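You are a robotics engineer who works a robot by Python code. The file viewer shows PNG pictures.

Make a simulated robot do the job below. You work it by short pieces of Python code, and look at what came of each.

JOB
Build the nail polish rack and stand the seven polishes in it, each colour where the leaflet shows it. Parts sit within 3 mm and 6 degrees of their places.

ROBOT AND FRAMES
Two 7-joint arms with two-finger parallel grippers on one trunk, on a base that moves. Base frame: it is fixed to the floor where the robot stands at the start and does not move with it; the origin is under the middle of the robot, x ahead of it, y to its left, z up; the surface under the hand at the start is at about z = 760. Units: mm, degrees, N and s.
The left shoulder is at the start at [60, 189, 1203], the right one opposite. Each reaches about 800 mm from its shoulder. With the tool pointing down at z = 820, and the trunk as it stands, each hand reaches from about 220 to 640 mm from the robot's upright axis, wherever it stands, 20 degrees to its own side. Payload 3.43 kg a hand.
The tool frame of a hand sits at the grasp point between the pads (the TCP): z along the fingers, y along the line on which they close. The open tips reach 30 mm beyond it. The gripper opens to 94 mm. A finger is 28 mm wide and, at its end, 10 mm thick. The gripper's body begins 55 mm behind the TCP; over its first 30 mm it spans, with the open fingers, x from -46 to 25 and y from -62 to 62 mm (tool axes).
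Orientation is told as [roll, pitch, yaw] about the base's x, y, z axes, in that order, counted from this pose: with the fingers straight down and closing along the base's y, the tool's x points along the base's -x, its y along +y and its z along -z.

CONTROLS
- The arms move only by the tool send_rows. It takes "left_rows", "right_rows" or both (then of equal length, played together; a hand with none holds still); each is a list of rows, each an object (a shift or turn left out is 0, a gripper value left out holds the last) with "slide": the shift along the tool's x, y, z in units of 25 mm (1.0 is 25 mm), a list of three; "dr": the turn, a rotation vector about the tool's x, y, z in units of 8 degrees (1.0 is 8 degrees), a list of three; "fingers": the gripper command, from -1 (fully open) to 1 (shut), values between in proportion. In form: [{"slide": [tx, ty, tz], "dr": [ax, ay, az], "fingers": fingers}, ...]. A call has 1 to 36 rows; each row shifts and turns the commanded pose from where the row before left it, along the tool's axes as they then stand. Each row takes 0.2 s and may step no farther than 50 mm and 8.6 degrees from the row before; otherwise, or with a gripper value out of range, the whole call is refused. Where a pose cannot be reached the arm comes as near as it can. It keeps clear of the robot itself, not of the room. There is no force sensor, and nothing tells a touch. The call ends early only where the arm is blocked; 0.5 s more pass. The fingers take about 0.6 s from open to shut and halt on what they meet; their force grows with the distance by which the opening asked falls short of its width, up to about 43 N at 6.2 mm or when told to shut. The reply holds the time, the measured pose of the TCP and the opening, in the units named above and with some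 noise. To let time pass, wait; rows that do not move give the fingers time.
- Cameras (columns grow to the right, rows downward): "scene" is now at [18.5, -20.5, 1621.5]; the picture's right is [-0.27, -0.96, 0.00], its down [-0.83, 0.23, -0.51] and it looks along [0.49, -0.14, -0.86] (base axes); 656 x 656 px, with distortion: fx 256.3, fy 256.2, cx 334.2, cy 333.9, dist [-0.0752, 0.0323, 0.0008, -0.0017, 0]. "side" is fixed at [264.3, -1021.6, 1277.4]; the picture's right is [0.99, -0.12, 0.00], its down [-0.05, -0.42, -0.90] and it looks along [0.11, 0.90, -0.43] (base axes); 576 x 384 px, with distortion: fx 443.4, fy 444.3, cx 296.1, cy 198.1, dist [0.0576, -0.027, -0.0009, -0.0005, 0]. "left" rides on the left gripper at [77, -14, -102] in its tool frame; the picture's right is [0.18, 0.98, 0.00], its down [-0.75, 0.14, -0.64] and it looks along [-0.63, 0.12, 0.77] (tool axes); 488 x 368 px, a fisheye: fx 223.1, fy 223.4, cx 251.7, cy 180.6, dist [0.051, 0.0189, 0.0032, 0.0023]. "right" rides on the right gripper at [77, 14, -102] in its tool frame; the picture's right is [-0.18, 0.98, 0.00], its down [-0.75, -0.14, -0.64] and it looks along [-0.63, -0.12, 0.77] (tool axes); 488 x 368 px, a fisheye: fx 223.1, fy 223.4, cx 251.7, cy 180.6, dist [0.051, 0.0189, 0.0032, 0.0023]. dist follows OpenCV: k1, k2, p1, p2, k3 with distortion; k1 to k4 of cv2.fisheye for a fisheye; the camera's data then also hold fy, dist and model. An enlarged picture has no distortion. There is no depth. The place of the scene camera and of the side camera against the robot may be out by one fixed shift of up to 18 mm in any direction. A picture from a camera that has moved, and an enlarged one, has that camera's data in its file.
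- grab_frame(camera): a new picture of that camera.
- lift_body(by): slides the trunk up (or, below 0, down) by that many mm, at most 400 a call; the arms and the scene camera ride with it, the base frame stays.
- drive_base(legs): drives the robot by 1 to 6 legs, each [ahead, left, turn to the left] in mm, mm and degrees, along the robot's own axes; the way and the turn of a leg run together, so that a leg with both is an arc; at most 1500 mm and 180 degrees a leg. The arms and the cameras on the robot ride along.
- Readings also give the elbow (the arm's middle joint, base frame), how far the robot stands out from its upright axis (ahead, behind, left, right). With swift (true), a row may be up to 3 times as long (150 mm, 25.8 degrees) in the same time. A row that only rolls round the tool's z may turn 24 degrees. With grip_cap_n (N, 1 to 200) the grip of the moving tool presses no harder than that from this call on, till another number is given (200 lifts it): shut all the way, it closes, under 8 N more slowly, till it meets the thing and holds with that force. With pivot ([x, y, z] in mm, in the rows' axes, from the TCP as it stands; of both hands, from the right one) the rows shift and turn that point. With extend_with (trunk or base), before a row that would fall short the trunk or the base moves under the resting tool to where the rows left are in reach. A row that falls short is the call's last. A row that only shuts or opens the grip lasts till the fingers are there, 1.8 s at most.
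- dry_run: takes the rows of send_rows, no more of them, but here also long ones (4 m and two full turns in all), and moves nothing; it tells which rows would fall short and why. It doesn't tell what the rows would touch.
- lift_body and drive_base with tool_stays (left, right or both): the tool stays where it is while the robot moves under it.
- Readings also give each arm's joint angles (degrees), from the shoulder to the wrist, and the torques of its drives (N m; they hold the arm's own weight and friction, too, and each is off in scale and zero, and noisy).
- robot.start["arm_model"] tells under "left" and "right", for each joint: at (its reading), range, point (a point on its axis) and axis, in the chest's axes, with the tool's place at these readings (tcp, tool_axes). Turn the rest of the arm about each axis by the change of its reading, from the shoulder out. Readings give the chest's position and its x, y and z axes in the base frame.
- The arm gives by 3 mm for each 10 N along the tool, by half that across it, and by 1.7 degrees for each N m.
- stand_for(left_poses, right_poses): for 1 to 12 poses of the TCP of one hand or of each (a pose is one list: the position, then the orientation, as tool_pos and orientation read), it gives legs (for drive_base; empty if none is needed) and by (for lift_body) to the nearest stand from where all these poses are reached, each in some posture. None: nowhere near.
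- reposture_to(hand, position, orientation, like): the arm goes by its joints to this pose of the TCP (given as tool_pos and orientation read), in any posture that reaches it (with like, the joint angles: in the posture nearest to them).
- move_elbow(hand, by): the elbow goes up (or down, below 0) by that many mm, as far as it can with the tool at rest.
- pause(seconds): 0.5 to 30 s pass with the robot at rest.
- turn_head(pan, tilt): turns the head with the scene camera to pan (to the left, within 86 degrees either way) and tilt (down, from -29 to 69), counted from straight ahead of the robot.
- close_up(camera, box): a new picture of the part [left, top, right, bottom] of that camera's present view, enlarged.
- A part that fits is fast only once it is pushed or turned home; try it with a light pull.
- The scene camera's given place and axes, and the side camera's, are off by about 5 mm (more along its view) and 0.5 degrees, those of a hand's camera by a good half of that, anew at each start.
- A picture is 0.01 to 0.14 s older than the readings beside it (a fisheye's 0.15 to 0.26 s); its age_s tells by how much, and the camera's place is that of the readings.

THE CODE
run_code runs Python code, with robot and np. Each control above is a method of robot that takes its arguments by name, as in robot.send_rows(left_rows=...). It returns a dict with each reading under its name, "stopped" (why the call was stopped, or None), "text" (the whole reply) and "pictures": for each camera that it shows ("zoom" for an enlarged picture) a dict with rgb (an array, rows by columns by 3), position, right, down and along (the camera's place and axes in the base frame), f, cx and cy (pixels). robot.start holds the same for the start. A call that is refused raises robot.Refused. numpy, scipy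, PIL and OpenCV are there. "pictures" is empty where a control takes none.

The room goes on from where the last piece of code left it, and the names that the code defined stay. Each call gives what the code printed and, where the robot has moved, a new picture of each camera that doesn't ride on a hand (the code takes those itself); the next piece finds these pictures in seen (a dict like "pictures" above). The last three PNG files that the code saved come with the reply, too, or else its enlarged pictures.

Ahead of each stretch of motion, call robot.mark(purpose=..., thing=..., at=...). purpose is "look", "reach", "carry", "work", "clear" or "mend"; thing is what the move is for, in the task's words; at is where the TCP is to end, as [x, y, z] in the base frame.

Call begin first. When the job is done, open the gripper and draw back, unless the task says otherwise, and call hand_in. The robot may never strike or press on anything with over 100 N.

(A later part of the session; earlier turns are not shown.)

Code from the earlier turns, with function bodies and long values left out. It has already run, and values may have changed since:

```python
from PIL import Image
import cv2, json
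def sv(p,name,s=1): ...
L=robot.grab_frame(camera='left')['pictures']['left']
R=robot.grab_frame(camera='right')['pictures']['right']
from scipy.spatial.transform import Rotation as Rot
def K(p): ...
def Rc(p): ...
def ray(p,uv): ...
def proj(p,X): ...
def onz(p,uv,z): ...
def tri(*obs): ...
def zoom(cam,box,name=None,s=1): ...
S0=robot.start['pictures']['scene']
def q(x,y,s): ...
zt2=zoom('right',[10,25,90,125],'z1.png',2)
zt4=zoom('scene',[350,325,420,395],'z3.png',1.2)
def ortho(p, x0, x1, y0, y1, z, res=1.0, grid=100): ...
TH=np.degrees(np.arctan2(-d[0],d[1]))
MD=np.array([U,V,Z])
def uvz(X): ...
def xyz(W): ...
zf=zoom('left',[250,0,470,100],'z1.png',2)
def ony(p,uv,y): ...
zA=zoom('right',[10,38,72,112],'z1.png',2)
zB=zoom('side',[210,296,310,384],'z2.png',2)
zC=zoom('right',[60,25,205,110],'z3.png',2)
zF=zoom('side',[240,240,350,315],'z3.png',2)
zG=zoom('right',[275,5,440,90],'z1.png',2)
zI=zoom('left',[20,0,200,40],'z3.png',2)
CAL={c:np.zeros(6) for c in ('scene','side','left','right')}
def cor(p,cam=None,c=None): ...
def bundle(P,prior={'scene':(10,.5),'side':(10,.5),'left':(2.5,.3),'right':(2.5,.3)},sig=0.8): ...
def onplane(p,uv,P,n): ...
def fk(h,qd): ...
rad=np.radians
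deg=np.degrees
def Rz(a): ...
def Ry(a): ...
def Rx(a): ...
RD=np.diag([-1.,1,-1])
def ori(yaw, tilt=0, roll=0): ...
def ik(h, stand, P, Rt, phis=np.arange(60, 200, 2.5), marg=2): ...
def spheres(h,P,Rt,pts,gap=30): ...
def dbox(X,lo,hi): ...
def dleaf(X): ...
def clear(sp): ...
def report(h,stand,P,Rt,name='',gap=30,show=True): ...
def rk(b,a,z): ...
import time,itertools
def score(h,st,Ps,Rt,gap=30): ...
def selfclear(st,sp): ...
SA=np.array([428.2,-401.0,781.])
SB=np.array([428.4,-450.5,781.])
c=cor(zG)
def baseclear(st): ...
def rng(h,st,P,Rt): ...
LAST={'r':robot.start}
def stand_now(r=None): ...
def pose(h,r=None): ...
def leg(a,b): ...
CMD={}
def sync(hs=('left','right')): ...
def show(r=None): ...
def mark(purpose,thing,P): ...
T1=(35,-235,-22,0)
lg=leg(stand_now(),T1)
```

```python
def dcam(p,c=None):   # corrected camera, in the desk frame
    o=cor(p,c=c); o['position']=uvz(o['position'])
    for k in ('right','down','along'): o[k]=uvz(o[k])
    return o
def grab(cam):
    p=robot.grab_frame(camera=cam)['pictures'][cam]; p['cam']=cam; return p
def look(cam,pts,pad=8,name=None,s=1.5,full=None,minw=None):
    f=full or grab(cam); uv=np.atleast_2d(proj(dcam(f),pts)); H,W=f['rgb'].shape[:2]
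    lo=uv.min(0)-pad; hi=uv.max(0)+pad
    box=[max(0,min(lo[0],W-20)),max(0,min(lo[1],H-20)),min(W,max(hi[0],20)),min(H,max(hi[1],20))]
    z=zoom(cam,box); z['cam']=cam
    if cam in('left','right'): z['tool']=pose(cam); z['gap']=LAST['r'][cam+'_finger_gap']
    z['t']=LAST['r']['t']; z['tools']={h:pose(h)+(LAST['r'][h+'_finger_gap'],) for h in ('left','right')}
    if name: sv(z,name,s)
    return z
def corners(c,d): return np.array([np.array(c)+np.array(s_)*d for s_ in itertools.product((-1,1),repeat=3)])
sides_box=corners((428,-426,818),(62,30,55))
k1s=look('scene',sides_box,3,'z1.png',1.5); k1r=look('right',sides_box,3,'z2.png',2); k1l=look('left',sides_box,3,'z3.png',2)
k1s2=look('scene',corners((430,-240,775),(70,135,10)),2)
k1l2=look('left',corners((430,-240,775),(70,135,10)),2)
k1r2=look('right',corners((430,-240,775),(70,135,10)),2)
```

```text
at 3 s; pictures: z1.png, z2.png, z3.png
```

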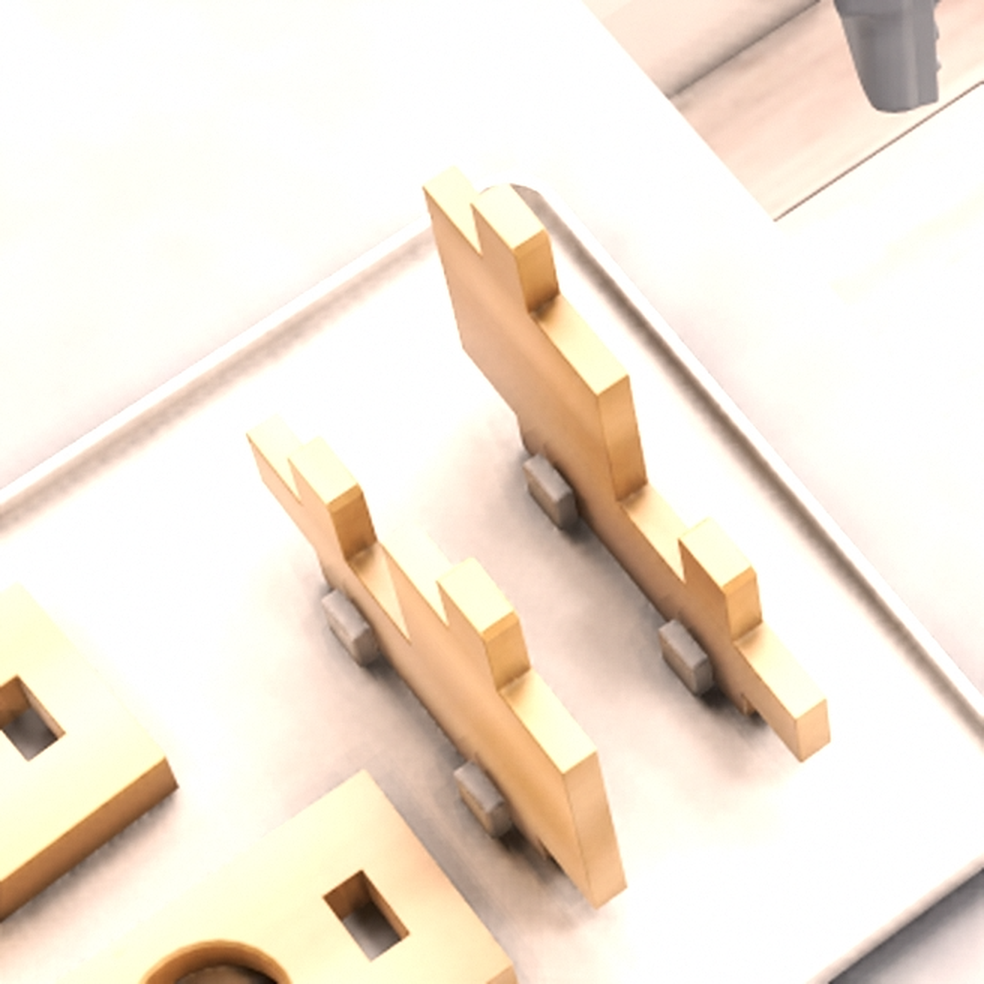

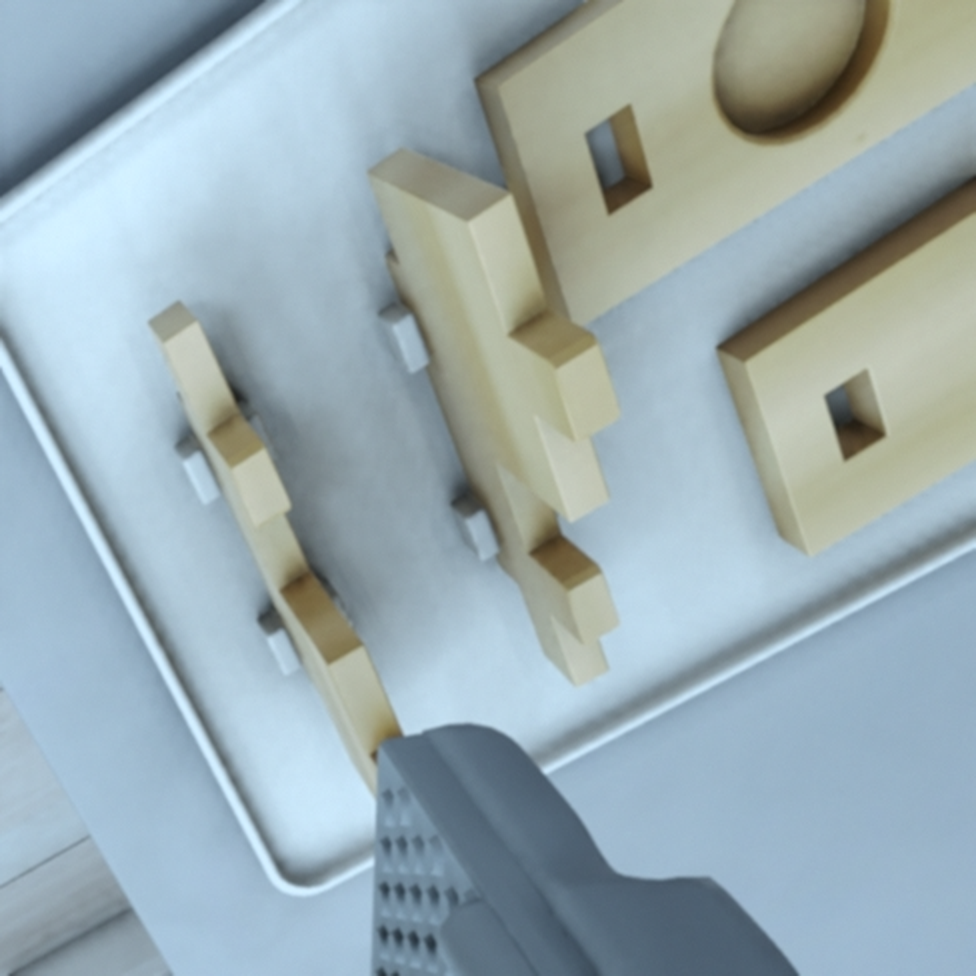

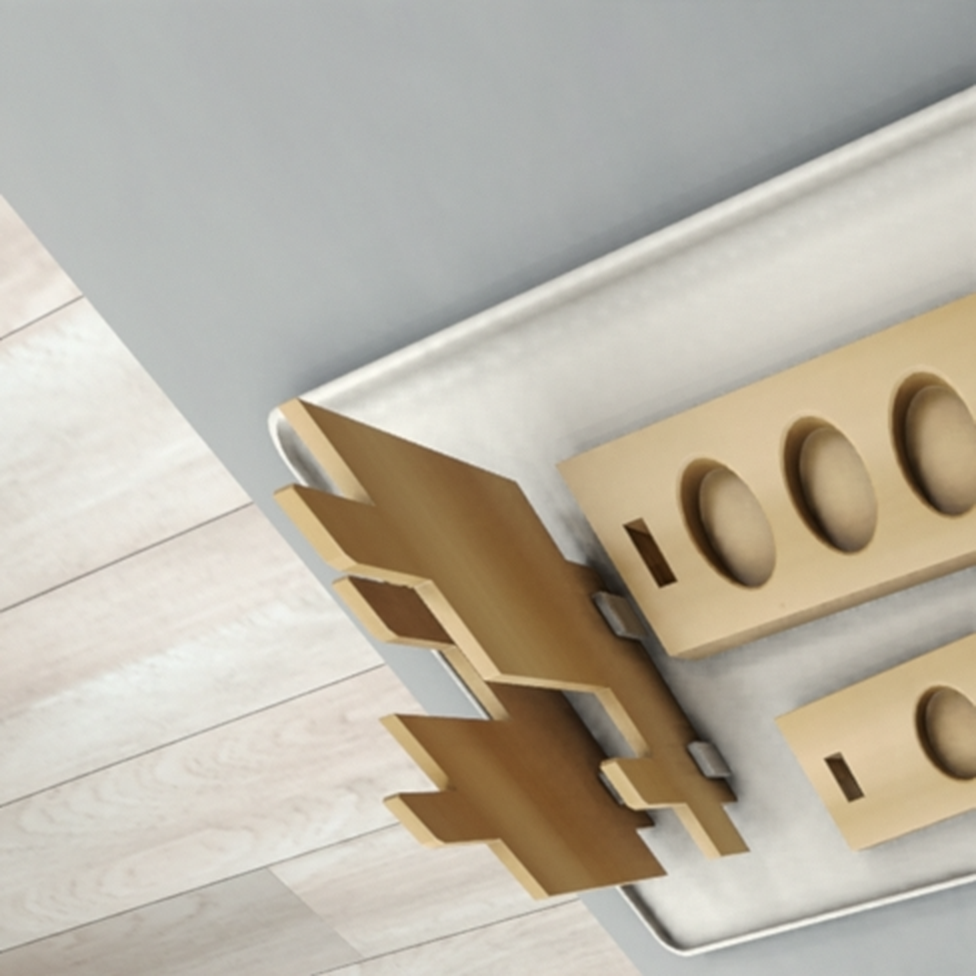

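```python
from scipy.ndimage import map_coordinates, gaussian_filter
PR={}   # parameters
PR.update(W=119.5,t=7.6,tw=78.,td=14.5,hl=21.8,hh=67.8,pc=31.1,pw=15.5,ph=23.,ch=1.8,
          SL=245.,SW=52.,ST=18.,mc=104.9,ma=8.9,mb=16.8,hr=16.6,hp=45.8,BL=246.,BW=128.,BT=22.,sc=104.,sl=79.3,sw=8.2)
PR={k:np.array([v],float) for k,v in PR.items()}
for c_ in CAL: PR['cam.'+c_]=CAL[c_].copy()
OB={}
def addob(name,kind,P,Rm,hand=None):
    OB[name]=dict(kind=kind,R0=np.array(Rm,float),hand=hand); PR['ob.'+name]=np.r_[np.array(P,float),0,0,0]
def rv(v): 
    return cv2.Rodrigues(rad(np.array(v,float)))[0]
def obpose(name,pr=None):
    x=(pr or PR)['ob.'+name]; return x[:3],rv(x[3:])@OB[name]['R0']
def rect(cx,cy,hx,hy,z): 
    p=[(cx-hx,cy-hy,z),(cx+hx,cy-hy,z),(cx+hx,cy+hy,z),(cx-hx,cy+hy,z)]; return [(p[i],p[(i+1)%4]) for i in range(4)]
def circ(cx,cy,r,z,n=24):
    a=np.arange(n+1)*2*np.pi/n; r=r/np.cos(np.pi/n/np.sqrt(3)); p=[(cx+r*np.cos(t),cy+r*np.sin(t),z) for t in a]; return [(p[i],p[i+1]) for i in range(n)]
def boxe(hx,hy,z0,z1): return rect(0,0,hx,hy,z1)+rect(0,0,hx,hy,z0)+[((sx*hx,sy*hy,z0),(sx*hx,sy*hy,z1)) for sx in(-1,1) for sy in(-1,1)]
def model(kind,pr):
    g=lambda k:pr[k][0]
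    if kind=='side':   # x=b (toward the high step), y=thickness, z up from the body's underside
        w,t,tw,td,hl,hh,pc,pw,ph,ch=g('W')/2,g('t')/2,g('tw')/2,g('td'),g('hl'),g('hh'),g('pc'),g('pw')/2,g('ph'),g('ch')
        peg=lambda c,h:[(c+pw,h),(c+pw,h+ph-ch),(c+pw-ch,h+ph),(c-pw+ch,h+ph),(c-pw,h+ph-ch),(c-pw,h)]
        o=[(-w,0),(-tw,0),(-tw,-td),(tw,-td),(tw,0),(w,0),(w,hh)]+peg(pc,hh)+[(0,hh),(0,hl)]+peg(-pc,hl)+[(-w,hl)]
        E=[((a[0],s*t,a[1]),(b[0],s*t,b[1])) for s in(-1,1) for a,b in zip(o,o[1:]+o[:1])]+[((a[0],-t,a[1]),(a[0],t,a[1])) for i,a in enumerate(o) if i not in (8,9,10,11,16,17,18,19)]
        B=[((-w,-t,0),(w,t,hl)),((0,-t,0),(w,t,hh)),((-tw,-t,-td),(tw,t,1)),((pc-pw,-t,hh-1),(pc+pw,t,hh+ph-.8)),((-pc-pw,-t,hl-1),(-pc+pw,t,hl+ph-.8))]
    elif kind in('s3','s4'):  # x across, y along, z=0 top
        E=boxe(g('SW')/2,g('SL')/2,-g('ST'),0)
        for s in(-1,1): E+=rect(0,s*g('mc'),g('mb')/2,g('ma')/2,0)
        for k in ((-1,0,1) if kind=='s3' else (-1.5,-.5,.5,1.5)): E+=circ(0,k*g('hp'),g('hr'),0)
        B=[((-g('SW')/2,-g('SL')/2,-g('ST')),(g('SW')/2,g('SL')/2,0))]
    elif kind=='base':
        E=boxe(g('BW')/2,g('BL')/2,-g('BT'),0)
        for s in(-1,1): E+=rect(0,s*g('sc'),g('sl')/2,g('sw')/2,0)
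        B=[((-g('BW')/2,-g('BL')/2,-g('BT')),(g('BW')/2,g('BL')/2,0))]
    return np.array(E,float),np.array(B,float)
def camof(z,pr):
    c=pr['cam.'+z['cam']]
    if '_R' not in z: z['_R']=MD@Rc(z); z['_P']=uvz(z['position'])
    Rr=z['_R']@rv(c[3:]); P=z['_P']+z['_R']@c[:3]
    k='stop.%s.%s'%(z['cam'],z.get('t',0))
    if k in pr: P=P+pr[k][:3]; Rr=rv(pr[k][3:])@Rr
    return P,Rr
def obin(z,name,pr):
    P,Rm=obpose(name,pr); h=OB[name]['hand']
    if h:
        Pt,Rt,_=z['tools'][h]
        if h==z['cam']:   # exact tool pose behind this picture
            camof(z,pr); Rt=z['_R']@MOUNT[h][1].T; Pt=z['_P']-Rt@MOUNT[h][0]
        k='stop.%s.%s'%(h,z.get('t',0))
        if k in pr:
            Pc=Pt+Rt@MOUNT[h][0]; dR=rv(pr[k][3:]); Pt=Pc+dR@(Pt-Pc)+pr[k][:3]; Rt=dR@Rt
        P,Rm=Pt+Rt@P,Rt@Rm
    return P,Rm
def pin(z,cam,X):
    c=(X-cam[0])@cam[1]; return np.stack([z['f']*c[...,0]/c[...,2]+z['cx'],z['f']*c[...,1]/c[...,2]+z['cy']],-1),c[...,2]
def hitbox(o,X,P,Rm,lo,hi,eps=0.15):
    o=(o-P)@Rm; d=(X-P)@Rm-o; d=np.where(abs(d)<1e-9,1e-9,d)
    a=(np.array(lo)+eps-o)/d; b=(np.array(hi)-eps-o)/d
    t0=np.minimum(a,b).max(1); t1=np.maximum(a,b).min(1)
    return (t0<t1)&(t0<1)&(t1>0)
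def handboxes(gap):
    g=gap/2
    return [((-16,g-.5,-56),(16,g+19,12)),((-16,-g-19,-56),(16,-g+.5,12)),((-15.5,g-.5,0),(15.5,g+13,32)),((-15.5,-g-13,0),(15.5,-g+.5,32)),((-27,-64,-120),(27,64,-53)),((-47,-30,-120),(0,30,-53))]
def measure(z,names,occ=(),w=4,step=4,thr=5,pr=None,sel=None):
    pr=pr or PR; cam=camof(z,pr); out=[]
    if '_g' not in z: z['_g']=[gaussian_filter(z['rgb'][...,k].astype(float),0.7) for k in range(3)]
    H,Wd=z['rgb'].shape[:2]
    boxes=[]
    for n in list(names)+list(occ):
        P,Rm=obin(z,n,pr); boxes+=[(P,Rm,lo,hi) for lo,hi in model(OB[n]['kind'],pr)[1]]
    for h,(Pt,Rt,gap) in z.get('tools',{}).items(): boxes+=[(Pt,Rt,lo,hi) for lo,hi in handboxes(gap)]
    for n in names:
        P,Rm=obin(z,n,pr); E=model(OB[n]['kind'],pr)[0]@Rm.T+P
        uv,dep=pin(z,cam,E); I=[];T=[]
        for i in range(len(E)):
            if dep[i].min()<8:
                if dep[i].max()<8: continue
                ln=600
            else: ln=np.linalg.norm(uv[i,1]-uv[i,0])
            if sel is not None and not sel(n,i): continue
            short=len(E)>40 and OB[n]['kind']!='side' and i>=20
            m=0 if short else 3
            if ln<2*m+1: continue
            k=min(max(1,int((ln-2*m)/step)),150); T+=list((m+(np.arange(k)+.5)/k*(ln-2*m))/ln); I+=[i]*k
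        if not I: continue
        I=np.array(I);T=np.array(T); X=E[I,0]*(1-T[:,None])+E[I,1]*T[:,None]
        p,dp=pin(z,cam,X); d=pin(z,cam,X+1e-3*(E[I,1]-E[I,0]))[0]-p; d/=np.linalg.norm(d,axis=1)[:,None]+1e-12; nrm=np.c_[-d[:,1],d[:,0]]
        ok=(dp>15)&(p[:,0]>w+2)&(p[:,0]<Wd-w-3)&(p[:,1]>w+2)&(p[:,1]<H-w-3)
        for b in boxes: ok&=~hitbox(cam[0],X,*b)
        for poly in z.get('mask',[]): ok&=np.array([cv2.pointPolygonTest(np.array(poly,np.float32),(float(a),float(b)),False)<0 for a,b in p])
        if not ok.any(): continue
        I,T,p,d,nrm=I[ok],T[ok],p[ok],d[ok],nrm[ok]
        s=np.arange(-w-1,w+1.01,.25); G=0
        for g in z['_g']:
            pf=0
            for a in(-1.5,-.5,.5,1.5):
                Q=p[:,None]+s[None,:,None]*nrm[:,None]+a*d[:,None]; pf=pf+map_coordinates(g,[Q[...,1],Q[...,0]],order=1)/4
            G=G+(pf[:,8:]-pf[:,:-8])**2
        G=np.sqrt(G/3); s=s[4:-4]; k=(G*np.exp(-.5*(s/(w*1.2))**2)).argmax(1); r=np.arange(len(k))
        good=(k>0)&(k<len(s)-1); k=np.clip(k,1,len(s)-2)
        for _ in range(3): k=np.clip(k+(G[r,k+1]>G[r,k]).astype(int)-(G[r,k-1]>G[r,k]).astype(int),1,len(s)-2)
        a,b,c=G[r,k-1],G[r,k],G[r,k+1]; good&=(b>thr)&(b>=a)&(b>=c)
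        off=s[k]+.25*.5*(a-c)/np.minimum(a-2*b+c,-1e-9)
        out.append(dict(z=z,n=n,I=I[good],T=T[good],m=(p+off[:,None]*nrm)[good],nrm=nrm[good],wt=np.minimum(1,b[good]/20)**.5,vis=p))
    return out
def resid(M,pr):
    md={}; cams={}; r=[]
    for m in M:
        k=OB[m['n']]['kind']
        if k not in md: md[k]=model(k,pr)[0]
        z=m['z']
        if id(z) not in cams: cams[id(z)]=camof(z,pr)
        P,Rm=obin(z,m['n'],pr); E=md[k]; X=(E[m['I'],0]*(1-m['T'][:,None])+E[m['I'],1]*m['T'][:,None])@Rm.T+P
        r.append(((pin(z,cams[id(z)],X)[0]-m['m'])*m['nrm']).sum(1))
    return r
def fit(views,free,ws=(6,3,2),sig=1.5,extra=None,quiet=False):
    # views: (picture, names, occluders); free: {key:(sigma list, prior centre or None)}
    keys=list(free); sz=[len(PR[k]) for k in keys]
    sg=np.concatenate([np.broadcast_to(np.array(free[k][0],float),(n,)) for k,n in zip(keys,sz)])
    x0=np.concatenate([PR[k] if free[k][1] is None else np.broadcast_to(np.array(free[k][1],float),(n,)) for k,n in zip(keys,sz)])
    def un(x):
        pr=dict(PR); i=0
        for k,n in zip(keys,sz): pr[k]=x[i:i+n]; i+=n
        return pr
    for w in ws:
        M=[m for v in views for m in measure(v[0],v[1],v[2] if len(v)>2 else (),w=w,sel=v[3] if len(v)>3 else None)]
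        wt=np.concatenate([m['wt'] for m in M]); x=np.concatenate([PR[k] for k in keys])
        def f(x):
            pr=un(x); return np.concatenate(resid(M,pr)),(np.array(extra(pr)) if extra else np.zeros(0))
        for it in range(4):
            r,e=f(x); J=np.zeros((len(r),len(x))); Je=np.zeros((len(e),len(x)))
            for j in range(len(x)):
                if sg[j]<1e-5: continue
                y=x.copy(); y[j]+=1e-3; r2,e2=f(y); J[:,j]=(r2-r)/1e-3; Je[:,j]=(e2-e)/1e-3
            dx=np.zeros(len(x))
            for k in range(6):
                ww=wt**2/(1+((r+J@dx)/(0.25*w))**2)/sig**2
                A=J.T@(J*ww[:,None])+np.diag(1/sg**2)+Je.T@Je; dx=-np.linalg.solve(A,J.T@(ww*r)+(x-x0)/sg**2+Je.T@e)
            x=x+dx
            if abs(dx).max()<0.01: break
        PR.update({k:v.copy() for k,v in un(x).items() if k in keys})
    for c_ in CAL: CAL[c_]=PR['cam.'+c_].copy()
    sd=np.sqrt(np.diag(np.linalg.inv(A))); i=0
    if not quiet:
        for k,n in zip(keys,sz):
            if not k.startswith('stop'): print(k,PR[k],'+-',sd[i:i+n])
            i+=n
        print('med res',[(m['z']['cam'][:2],m['n'],len(r),round(float(np.median(abs(r))),2)) for m,r in zip(M,resid(M,PR)) if len(r)])
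    return M
def overlay(z,names,name,occ=(),s=2,crop=None):
    im=cv2.resize(z['rgb'],None,fx=s,fy=s,interpolation=cv2.INTER_CUBIC)
    for m in measure(z,names,occ,w=2,step=2.5):
        for p in m['vis']: cv2.circle(im,(int(((p[0]+.5)*s-.5)*16),int(((p[1]+.5)*s-.5)*16)),12,(255,0,0),-1,cv2.LINE_AA,4)
    if crop: im=im[crop[1]:crop[3],crop[0]:crop[2]]
    Image.fromarray(im).save(name)
# nominal mounts from the readings (averaged over the two stands)
MOUNT={}
for h,ps in (('left',[(L,robot.start),(k1l,LAST['r'])]),('right',[(R,robot.start),(k1r,LAST['r'])])):
    a=[];b=[]
    for p_,r_ in ps:
        Pt,Rt=pose(h,r_); a.append(Rt.T@(uvz(p_['position'])-Pt)); b.append(Rt.T@MD@Rc(p_))
    print(h,a,deg(Rot.from_matrix(b[0].T@b[1]).as_rotvec())); MOUNT[h]=(np.mean(a,0),Rot.from_matrix(b).mean().as_matrix())
addob('A','side',SA,Rz(180)); addob('B','side',SB,np.eye(3))
addob('S4','s4',(394,-257,782),Rz(0.2)); addob('S3','s3',(465.4,-225.8,782),Rz(3.5))
overlay(k1s,['A','B','S3','S4'],'z1.png',s=1.5); overlay(k1r,['A','B','S3','S4'],'z2.png'); overlay(k1l,['A','B','S3','S4'],'z3.png')
```

```text
left [array([  79.75,  -13.9 , -100.92]), array([  77.99,  -17.03, -102.66])] [ 0.18  0.15 -0.13]
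right [array([  78.2 ,   14.16, -100.86]), array([  77.75,   14.68, -100.79])] [0.03 0.09 0.13]
at 3 s; pictures: z1.png, z2.png, z3.png
```

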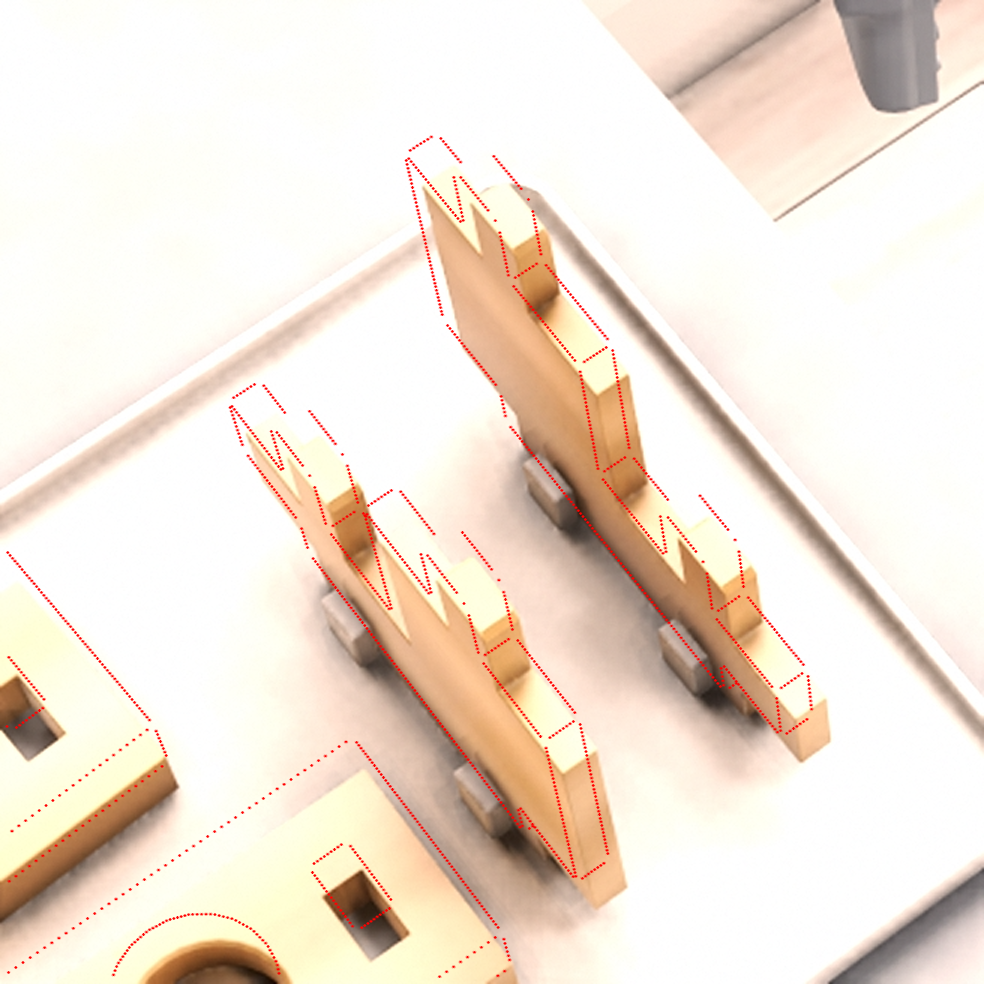

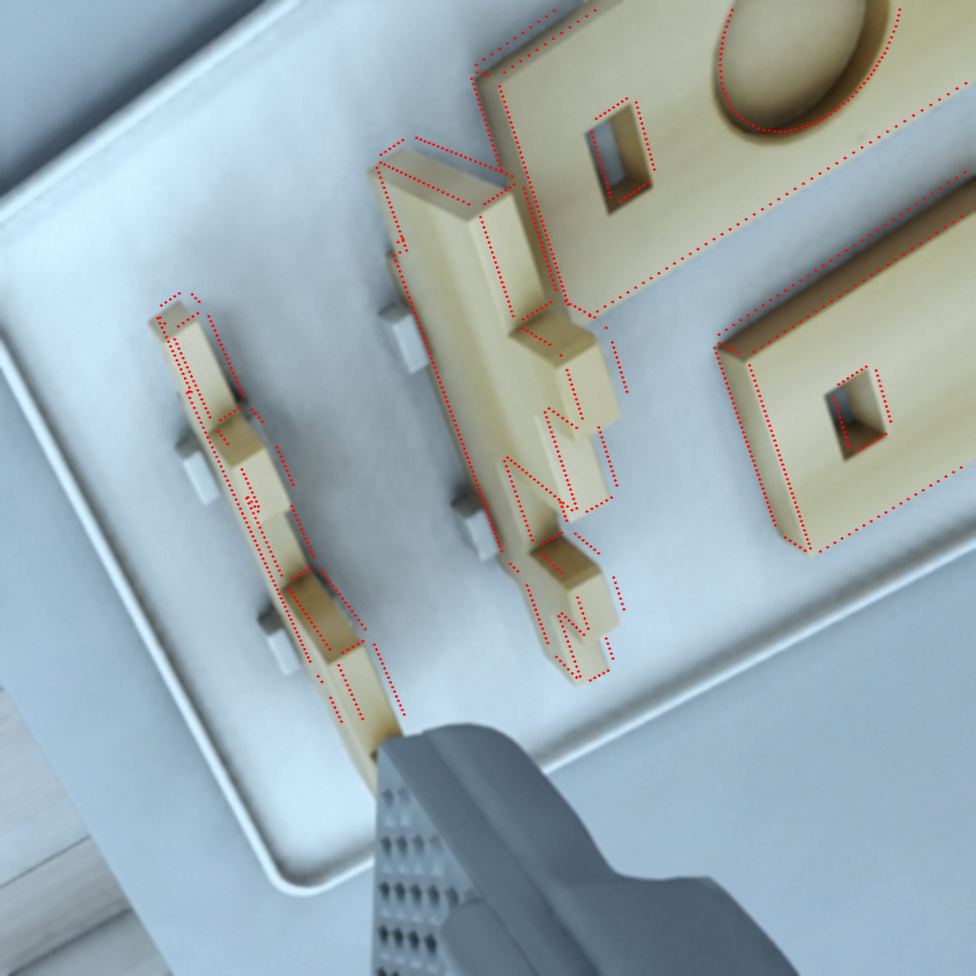

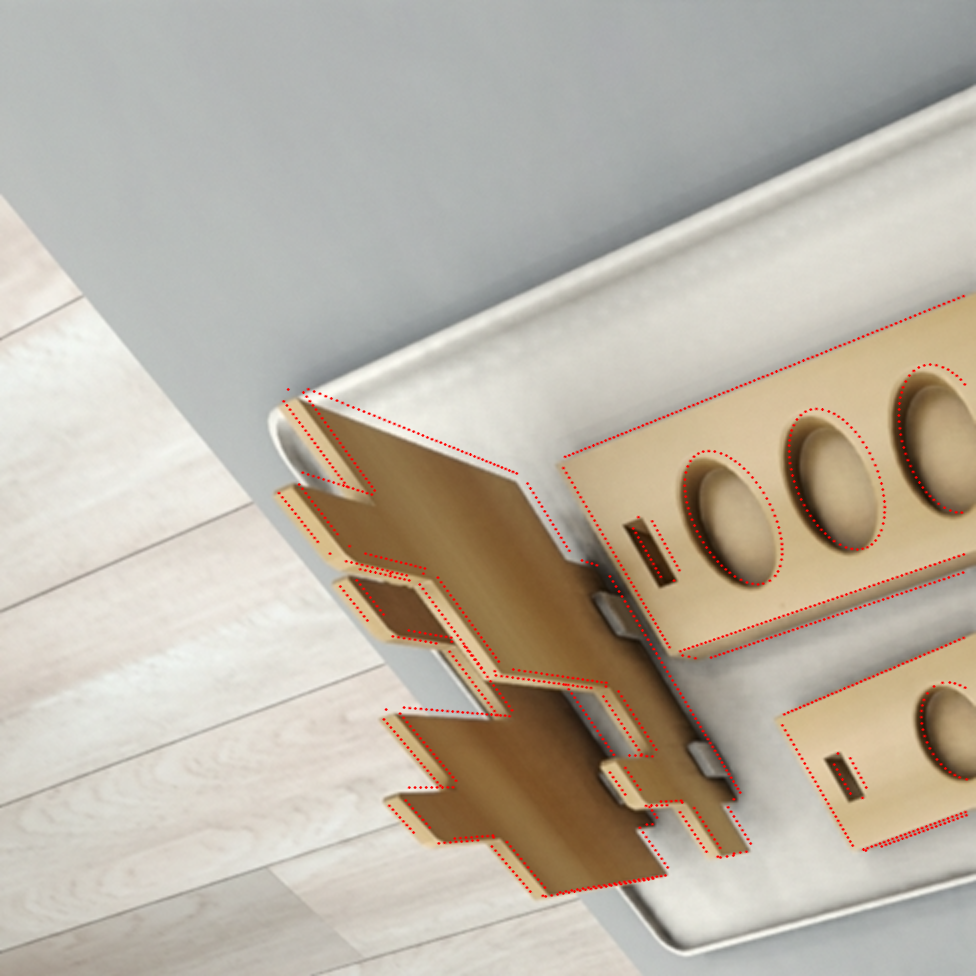

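```python
for cam in ('left','right','scene'):
    for i in range(3):
        p=grab(cam); print(cam,p['position'],np.round(p['along']*1000,1),p['age_s'])
print(np.linalg.norm(L['position']-R['position']),np.linalg.norm(k1l['position']-k1r['position']))
print(np.linalg.norm(L['position']-S0['position']),np.linalg.norm(k1l['position']-k1s['position']))
print(np.linalg.norm(R['position']-S0['position']),np.linalg.norm(k1r['position']-k1s['position']))
st=stand_now(); 
for a,b in ((L,k1l),(R,k1r),(S0,k1s)):
    print(a['position'],Rz(-st[2])@(uvz(b['position'])-np.array([st[0],st[1],0])),deg(Rot.from_matrix(MD@Rc(b)@Rc(a).T).as_rotvec()))
print(robot.grab_frame(camera='left').keys(), robot.dry_run(left_rows=[{}]).keys())
```

```text
left [ 442.9 -294.4 1144.5] [ 552.8 -322.7 -768.3] 0.221
left [ 442.9 -294.4 1144.5] [ 552.8 -322.7 -768.3] 0.221
left [ 442.9 -294.4 1144.5] [ 552.8 -322.7 -768.3] 0.221
right [ 103.2 -537.8 1177.6] [ 398.7 -501.9 -767.4] 0.221
right [ 103.2 -537.8 1177.6] [ 398.7 -501.9 -767.4] 0.221
right [ 103.2 -537.8 1177.6] [ 398.7 -501.9 -767.4] 0.221
scene [ -42.2 -261.7 1621.5] [ 281.3 -426.5 -859.6] 0.054
scene [ -42.2 -261.7 1621.5] [ 281.3 -426.5 -859.6] 0.054
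scene [ -42.2 -261.7 1621.5] [ 281.3 -426.5 -859.6] 0.054
420.9877670431767 419.2078959180039
681.8778556310506 681.1169503102973
542.2404171582933 542.6044415594108
[ 404.4  274.1 1142.7] [ 407.45  270.53 1144.5 ] [  0.02   0.08 -22.03]
[ 307.8 -134.2 1177.2] [ 310.06 -135.87 1177.6 ] [  0.06  -0.01 -22.16]
[  18.5  -20.5 1621.5] [  19.38  -22.37 1621.5 ] [  0.03  -0.   -22.18]
dict_keys(['stopped', 'text', 'taken', 'pictures']) dict_keys(['stopped', 'text', 'every row is in reach', 'pictures'])
at 3 s; pictures: scene, side
```

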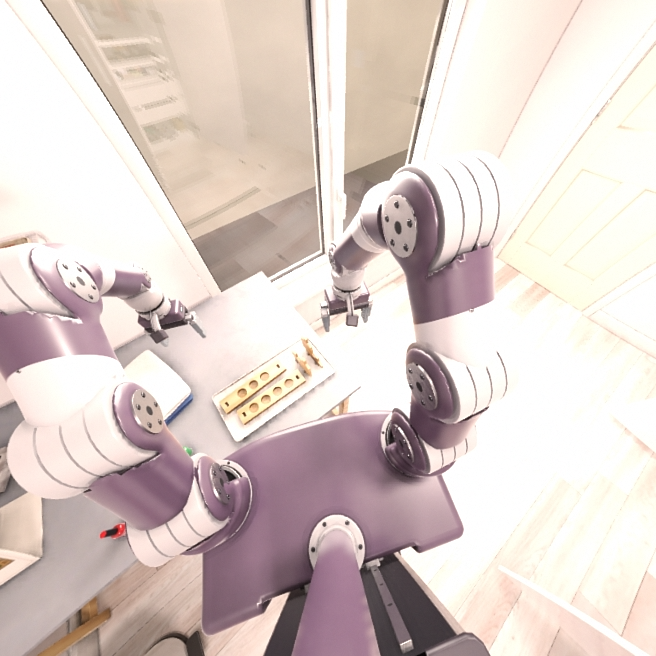

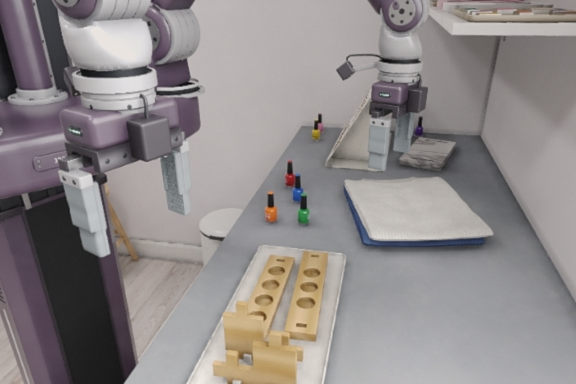

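```python
MOUNT['left']=(np.array([77.,-14,-102]),MOUNT['left'][1]); MOUNT['right']=(np.array([77.,14,-102]),MOUNT['right'][1])
def stopkey(z):
    k='stop.%s.%s'%(z['cam'],z.get('t',0))
    if k not in PR: PR[k]=np.zeros(6)
    return k
def coarse(z,names,occ=(),rng_=30,apply=True):
    # best 2-D shift of the projected edges, turned into a sideways shift of this stop's camera
    M=measure(z,names,occ,w=1,thr=-1,step=3); 
    g=np.dstack(z['_g']); gx=cv2.Sobel(g,-1,1,0); gy=cv2.Sobel(g,-1,0,1)
    p=np.concatenate([m['m'] for m in M]); n=np.concatenate([m['nrm'] for m in M]); H,W=g.shape[:2]; best=(-1,0,0)
    for dx in range(-rng_,rng_+1):
        for dy in range(-rng_,rng_+1):
            x=np.clip(np.round(p[:,0]+dx).astype(int),0,W-1); y=np.clip(np.round(p[:,1]+dy).astype(int),0,H-1)
            s=np.minimum(np.linalg.norm(gx[y,x]*n[:,:1]+gy[y,x]*n[:,1:],axis=1),150).mean()
            if s>best[0]: best=(s,dx,dy)
    cam=camof(z,PR); dep=np.mean([((obin(z,n_,PR)[0]-cam[0])@cam[1])[2] for n_ in names])
    d=cam[1]@np.array([best[1],best[2],0])*dep/z['f']
    if apply: PR[stopkey(z)][:3]-=d
    return best,d
TR=['A','B','S3','S4']
for z_ in (k1s,k1r,k1l): print(coarse(z_,TR))
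zt4['mask']=[[(480,60),(656,60),(656,656),(520,656),(478,400)]]
viewsT=[(z_,TR) for z_ in (zB,zF,zt4,zA,zC,k1s,k1r,k1l,k1s2,k1l2,k1r2)]
def freeset(views,obs,dims=(),cams=(),stop=(1,1,1,.1,.1,.1),obsig=(5,5,5,1,1,3)):
    fr={}
    for d_ in dims: fr[d_]=(1.0,None)
    for o in obs: fr['ob.'+o]=(obsig,None)
    for c_ in cams: fr['cam.'+c_]=((8,8,8,.5,.5,.5) if c_ in('scene','side') else (2.5,2.5,2.5,.3,.3,.3),0)
    for v in views:
        if v[0]['cam']=='side': continue
        fr[stopkey(v[0])]=((5,5,2,.1,.1,.1) if v[0]['cam']=='scene' else stop,0)
    return fr
t0=time.time()
fr=freeset(viewsT,TR,cams=('scene','side','left','right'))
for o in TR: fr['ob.'+o]=((5,5,5,1,1,3),None)
M=fit(viewsT,fr,ws=(6,4),quiet=True)
fr=freeset(viewsT,TR,dims='W t tw td hl hh pc pw ph SL SW ST mc ma mb hr hp'.split(),cams=('scene','side','left','right'))
M=fit(viewsT,fr,ws=(4,2.5,2)); print(time.time()-t0)
print({k:v for k,v in PR.items() if k.startswith('stop')})
overlay(zB,TR,'z1.png'); overlay(k1r,TR,'z2.png'); overlay(k1s2,TR,'z3.png',s=1.5)
```

```text
((np.float64(95.61626028713647), 12, 20), array([-6.13,  0.31, -3.05]))
((np.float64(79.9159910772592), 0, 0), array([0., 0., 0.]))
((np.float64(126.12172053380556), -4, 2), array([ 0.62, -3.64,  1.11]))
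W [119.59] +- [0.27]
t [7.83] +- [0.05]
tw [79.33] +- [0.39]
td [14.43] +- [0.22]
hl [21.5] +- [0.15]
hh [67.54] +- [0.21]
pc [30.97] +- [0.09]
pw [15.71] +- [0.1]
ph [22.91] +- [0.1]
SL [244.32] +- [0.52]
SW [52.07] +- [0.12]
ST [15.46] +- [0.1]
mc [105.22] +- [0.23]
ma [9.19] +- [0.09]
mb [17.03] +- [0.15]
hr [16.43] +- [0.04]
hp [46.19] +- [0.11]
ob.A [ 429.32 -403.42  778.09   -0.01    0.06    0.22] +- [1.49 1.46 1.6  0.12 0.15 0.14]
ob.B [ 429.45 -453.47  778.09   -0.05    0.22    0.22] +- [1.52 1.49 1.61 0.12 0.15 0.14]
ob.S3 [ 466.85 -227.23  778.41   -0.4     0.25   -0.05] +- [1.47 1.45 1.58 0.12 0.18 0.14]
ob.S4 [ 395.05 -258.38  778.72   -0.3    -0.22    0.07] +- [1.42 1.39 1.58 0.12 0.18 0.13]
cam.scene [ 3.91 -2.04  3.67  0.43 -0.59  0.14] +- [3.63 3.58 2.71 0.16 0.14 0.14]
cam.side [ -1.58   3.19 -10.59  -0.06   0.19   0.05] +- [2.24 2.07 2.14 0.12 0.13 0.13]
cam.left [ 3.39 -0.17 -4.36 -0.25 -0.09 -0.03] +- [1.59 1.61 1.58 0.16 0.15 0.15]
cam.right [-1.64 -0.35  3.75  0.09  0.07  0.2 ] +- [1.36 1.49 1.46 0.14 0.13 0.13]
med res [('si', 'A', 278, 0.3), ('si', 'B', 351, 0.27), ('si', 'S3', 219, 0.3), ('si', 'S4', 141, 0.23), ('si', 'A', 36, 0.44), ('si', 'S3', 353, 0.31), ('si', 'S4', 401, 0.2), ('sc', 'S3', 396, 0.22), ('sc', 'S4', 316, 0.28), ('ri', 'A', 140, 0.26), ('ri', 'B', 89, 0.31), ('ri', 'S3', 153, 0.15), ('ri', 'S4', 277, 0.18), ('ri', 'A', 108, 0.16), ('ri', 'B', 12, 0.27), ('ri', 'S3', 361, 0.18), ('ri', 'S4', 467, 0.23), ('sc', 'A', 303, 0.35), ('sc', 'B', 343, 0.3), ('sc', 'S3', 98, 0.22), ('sc', 'S4', 97, 0.27), ('ri', 'A', 211, 0.25), ('ri', 'B', 150, 0.39), ('ri', 'S3', 156, 0.16), ('ri', 'S4', 178, 0.42), ('le', 'A', 236, 0.09), ('le', 'B', 158, 0.17), ('le', 'S3', 101, 0.13), ('le', 'S4', 266, 0.18), ('sc', 'A', 104, 0.3), ('sc', 'B', 8, 0.14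), ('sc', 'S3', 557, 0.12), ('sc', 'S4', 604, 0.23), ('le', 'A', 114, 0.14), ('le', 'B', 50, 0.23), ('le', 'S3', 419, 0.2), ('le', 'S4', 491, 0.16), ('ri', 'A', 37, 0.3), ('ri', 'S3', 297, 0.33), ('ri', 'S4', 314, 0.3)]
18.96784520149231
{'stop.scene.2.7': array([ 3.43, -2.27, -0.05,  0.  , -0.07, -0.05]), 'stop.right.2.7': array([-0.02, -0.03, -0.14, -0.06,  0.04, -0.05]), 'stop.left.2.7': array([-0.35,  0.62,  0.52, -0.02, -0.03, -0.  ]), 'stop.scene.0': array([-2.58, -1.98, -0.08, -0.02,  0.03,  0.06]), 'stop.right.0': array([ 0.37, -0.17, -0.35,  0.09,  0.03,  0.04])}
at 3 s; pictures: z1.png, z2.png, z3.png
```

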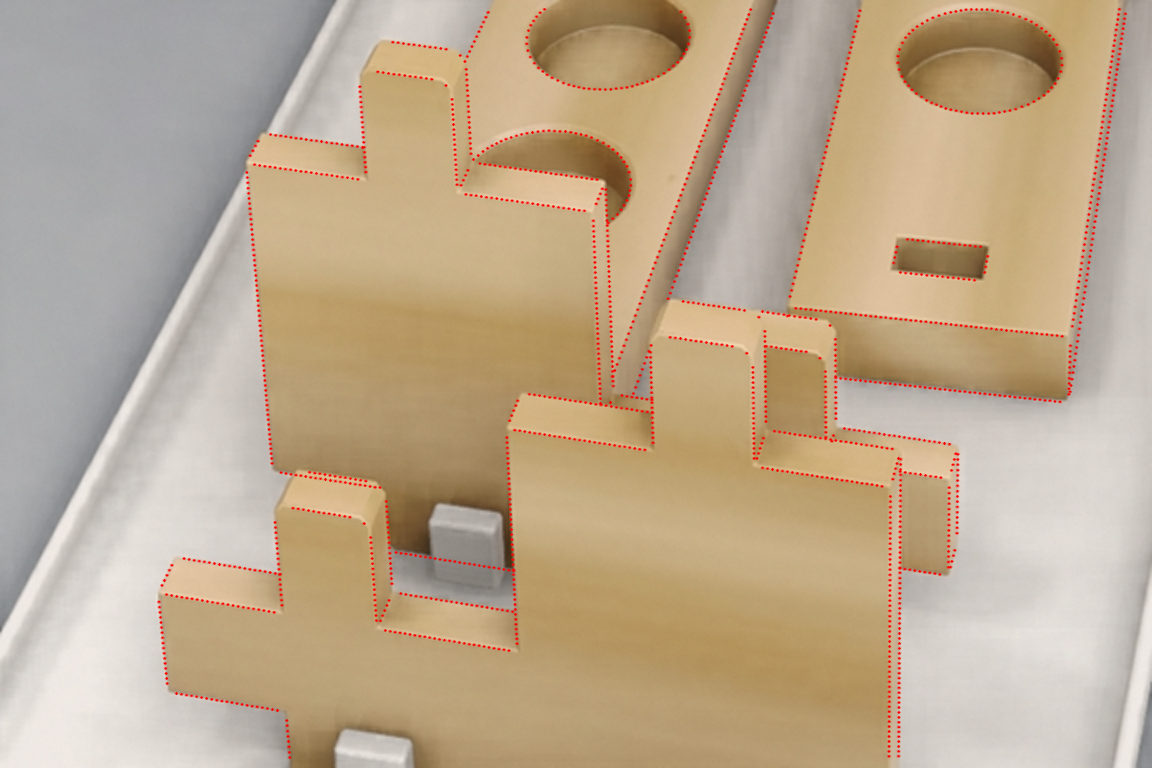

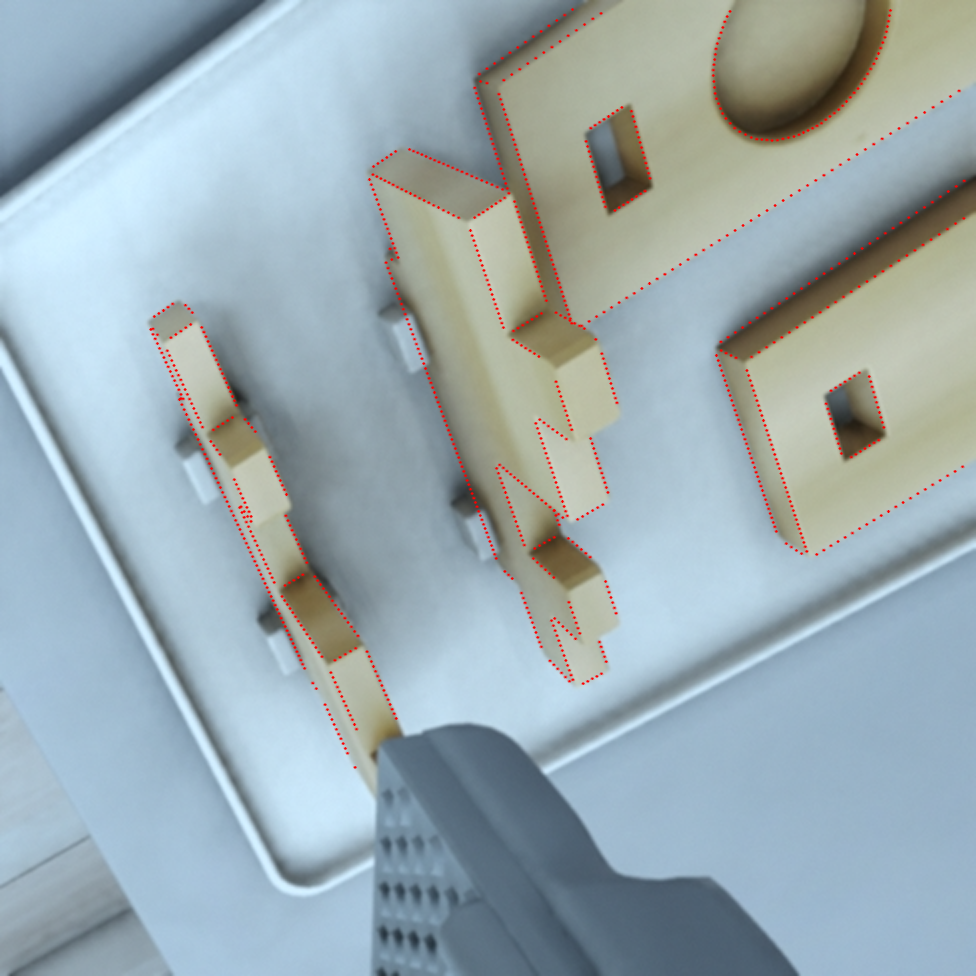

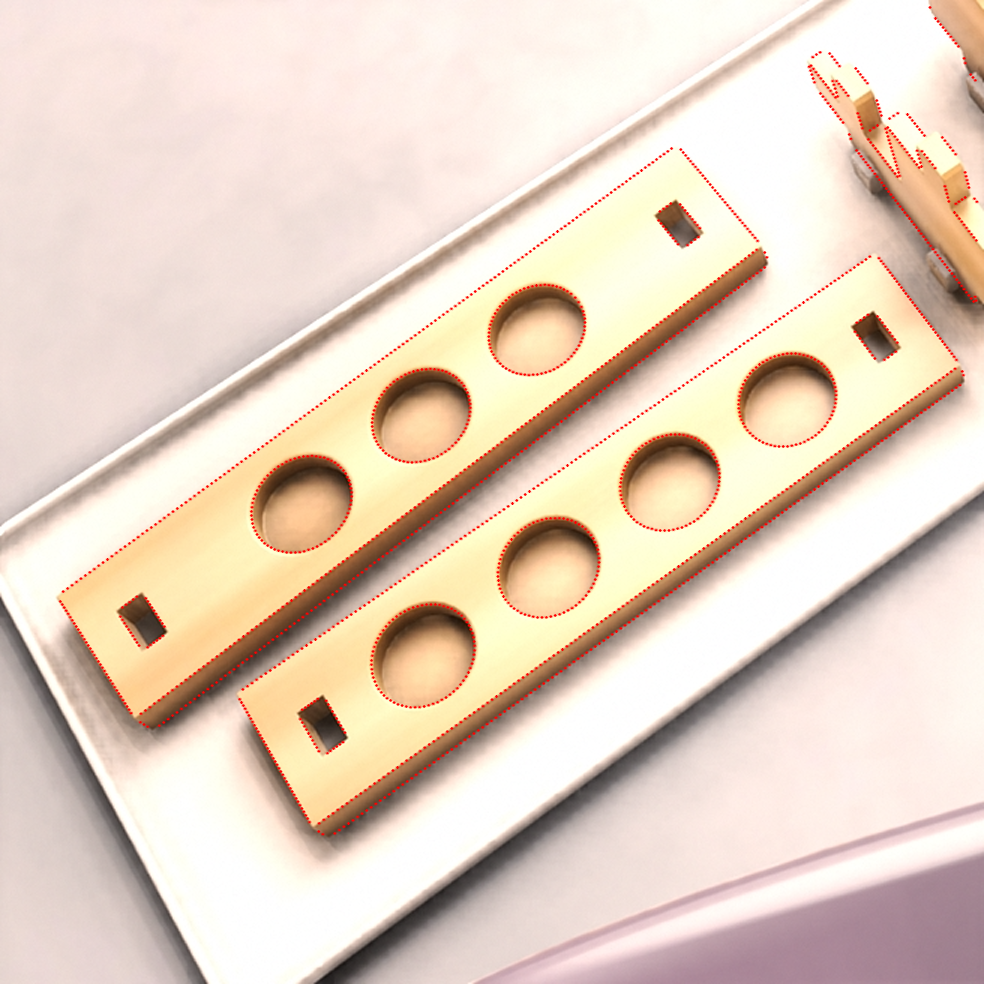

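```python
from scipy.spatial.transform import Slerp
GAP={'left':94.,'right':94.}
def wp(P,Rt=None,gap=None,v=40.,w=8.,n=None): return dict(P=np.array(P,float),R=Rt,gap=gap,v=v,w=w,n=n)
def seglen(h,wps):
    P,Rt=CMD[h]; g=GAP[h]; Ps=[P];Rs=[Rt];gs=[g];T=[0.]
    for w in wps:
        R1=Rs[-1] if w['R'] is None else w['R']; ang=deg(Rot.from_matrix(Rs[-1].T@R1).magnitude())
        dt=w['n'] or max(np.linalg.norm(w['P']-Ps[-1])/w['v'],ang/w['w'],0.3)
        Ps.append(w['P']);Rs.append(R1);gs.append(gs[-1] if w['gap'] is None else w['gap']);T.append(T[-1]+dt)
    return np.array(Ps),Rs,np.array(gs),np.array(T)
def sample(h,wps,N,sm):
    Ps,Rs,gs,T=seglen(h,wps); T=T/T[-1]*N; sl=Slerp(T,Rot.from_matrix(Rs)); out=[]
    for k in range(1,N+sm+1):
        ts=np.clip(np.linspace(k-sm,k,13) if sm else np.array([float(k)]),0,T[-1])
        out.append((np.array([np.interp(ts,T,Ps[:,i]).mean() for i in range(3)]),sl(ts).mean().as_matrix(),float(np.interp(ts,T,gs).mean())))
    return out
def torows(h,ps):
    P,Rt=CMD[h]; rows=[]
    for P1,R1,g in ps:
        rows.append({'slide':[float(x) for x in Rt.T@(P1-P)/25],'dr':[float(x) for x in deg(Rot.from_matrix(Rt.T@R1).as_rotvec())/8],'fingers':float(np.clip(1-2*g/94,-1,1))}); P,Rt=P1,R1
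    return rows
def plan(sm=2,**W):
    N=int(np.ceil(max(seglen(h,w)[3][-1] for h,w in W.items())-1e-6)); return {h:sample(h,w,N,sm) for h,w in W.items()}
def check(pl,st=None,every=3,dry=True):
    st=st or stand_now(); n=len(next(iter(pl.values()))); print('rows',n)
    for k in sorted(set(list(range(0,n,every))+[n-1])):
        sp={}; s=''
        for h in ('left','right'):
            P,Rt,g=pl[h][k] if h in pl else CMD[h]+(GAP[h],)
            sol=ik(h,st,P,Rt,marg=1)
            if not sol: s+=' | %s NONE'%h; continue
            sps=[spheres(h,P,Rt,sol[i][2],max(g,10)) for i in (0,len(sol)//2,-1)]; sp[h]=sps[1]
            if h not in pl: continue
            cs=[clear(x) for x in sps]
            s+=' | %s %s phi %d-%d j1,5,7 %s sh %s lf %d wl %d dk %d self %d'%(h[0],np.round(P).astype(int),sol[0][0],sol[-1][0],np.round(sol[len(sol)//2][1][[0,4,6]]).astype(int),[int(c['shelf']) for c in cs],min(c['leaf'] for c in cs),min(c['wall'] for c in cs),min(c['desk'] for c in cs),selfclear(st,sps[1]))
        if len(sp)==2:
            a,b=sp['left'],sp['right']; s+=' | arms %d'%(np.linalg.norm(a[:,None,:3]-b[None,:,:3],axis=2)-a[:,3:]-b[:,3]).min()
        print(k,s)
    if dry and n<=36: print(robot.dry_run(**{h+'_rows':torows(h,ps) for h,ps in pl.items()})['text'])
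def run(pl,quiet=False,**kw):
    n=len(next(iter(pl.values())))
    for i in range(0,n,36):
        part={h:ps[i:i+36] for h,ps in pl.items()}
        r=robot.send_rows(**{h+'_rows':torows(h,ps) for h,ps in part.items()},**kw); LAST['r']=r
        for h,ps in part.items(): CMD[h]=ps[-1][:2]; GAP[h]=ps[-1][2]
        if r['stopped']: print('STOPPED',r['text']); break
    if not quiet: show()
    extra=[l for l in r['text'].split('\n') if l.split(':')[0] not in robot.start]
    if extra: print(extra)
    return r
def grip(h,gap,**kw): return run({h:[CMD[h]+(gap,)]},**kw)
def at(name,p): 
    P,Rm=obpose(name); return P+Rm@np.array(p,float)
GA=at('A',(12,0,50)); GB=at('B',(12,0,50)); print(GA,GB)
RA=ori(180.2,20); RB=ori(0.2,10)
pl=plan(left=[wp((500,-215,1000),ori(-100,8),gap=60),wp((GA[0],-285,925),RA,gap=30)],right=[wp(GB+[-12,0,110],RB,gap=30),wp(GB+[-6,0,62],v=20)])
check(pl)
```

```text
[ 417.37 -403.46  828.1 ] [ 441.64 -453.38  828.04]
rows 22
0  | l [ 590 -152 1041] phi 127-137 j1,5,7 [ 13   0 -15] sh [121, 121, 121] lf 518 wl 265 dk 248 self 169 | r [ 339 -518 1074] phi 130-145 j1,5,7 [-7  0  7] sh [547, 547, 547] lf 898 wl 517 dk 281 self 143 | arms 254
3  | l [ 564 -170 1029] phi 125-142 j1,5,7 [ 11   3 -37] sh [146, 146, 146] lf 528 wl 283 dk 235 self 153 | r [ 358 -504 1045] phi 132-150 j1,5,7 [-10   0   5] sh [526, 526, 526] lf 885 wl 503 dk 252 self 137 | arms 254
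6  | l [ 536 -190 1016] phi 125-150 j1,5,7 [  8   7 -61] sh [170, 170, 170] lf 516 wl 312 dk 222 self 138 | r [ 380 -489 1013] phi 130-155 j1,5,7 [-13   0   2] sh [507, 507, 507] lf 866 wl 488 dk 219 self 132 | arms 206
9  | l [ 508 -209 1004] phi 130-155 j1,5,7 [  6  12 -87] sh [195, 195, 195] lf 518 wl 345 dk 210 self 137 | r [ 401 -474  981] phi 132-157 j1,5,7 [-16   1   0] sh [491, 491, 491] lf 846 wl 473 dk 187 self 126 | arms 174
12  | l [ 482 -230  984] phi 132-157 j1,5,7 [   3   16 -111] sh [210, 210, 210] lf 536 wl 363 dk 190 self 133 | r [ 423 -458  949] phi 135-160 j1,5,7 [-18   1  -4] sh [478, 478, 478] lf 825 wl 459 dk 155 self 125 | arms 134
15  | l [ 458 -251  962] phi 137-160 j1,5,7 [  -1   18 -132] sh [235, 235, 235] lf 574 wl 359 dk 167 self 145 | r [ 431 -453  924] phi 137-162 j1,5,7 [-19   2  -5] sh [478, 478, 478] lf 817 wl 452 dk 131 self 129 | arms 84
18  | l [ 434 -271  940] phi 142-162 j1,5,7 [  -6   17 -150] sh [270, 270, 270] lf 593 wl 353 dk 146 self 149 | r [ 434 -453  904] phi 140-165 j1,5,7 [-19   2  -5] sh [484, 484, 484] lf 816 wl 450 dk 111 self 133 | arms 56
21  | l [ 417 -285  925] phi 145-162 j1,5,7 [ -10   15 -161] sh [299, 299, 299] lf 593 wl 359 dk 132 self 156 | r [ 436 -453  890] phi 140-165 j1,5,7 [-19   2  -5] sh [489, 489, 489] lf 816 wl 448 dk 97 self 130 | arms 44
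every row is in reach
at 3 s; pictures: scene, side
```

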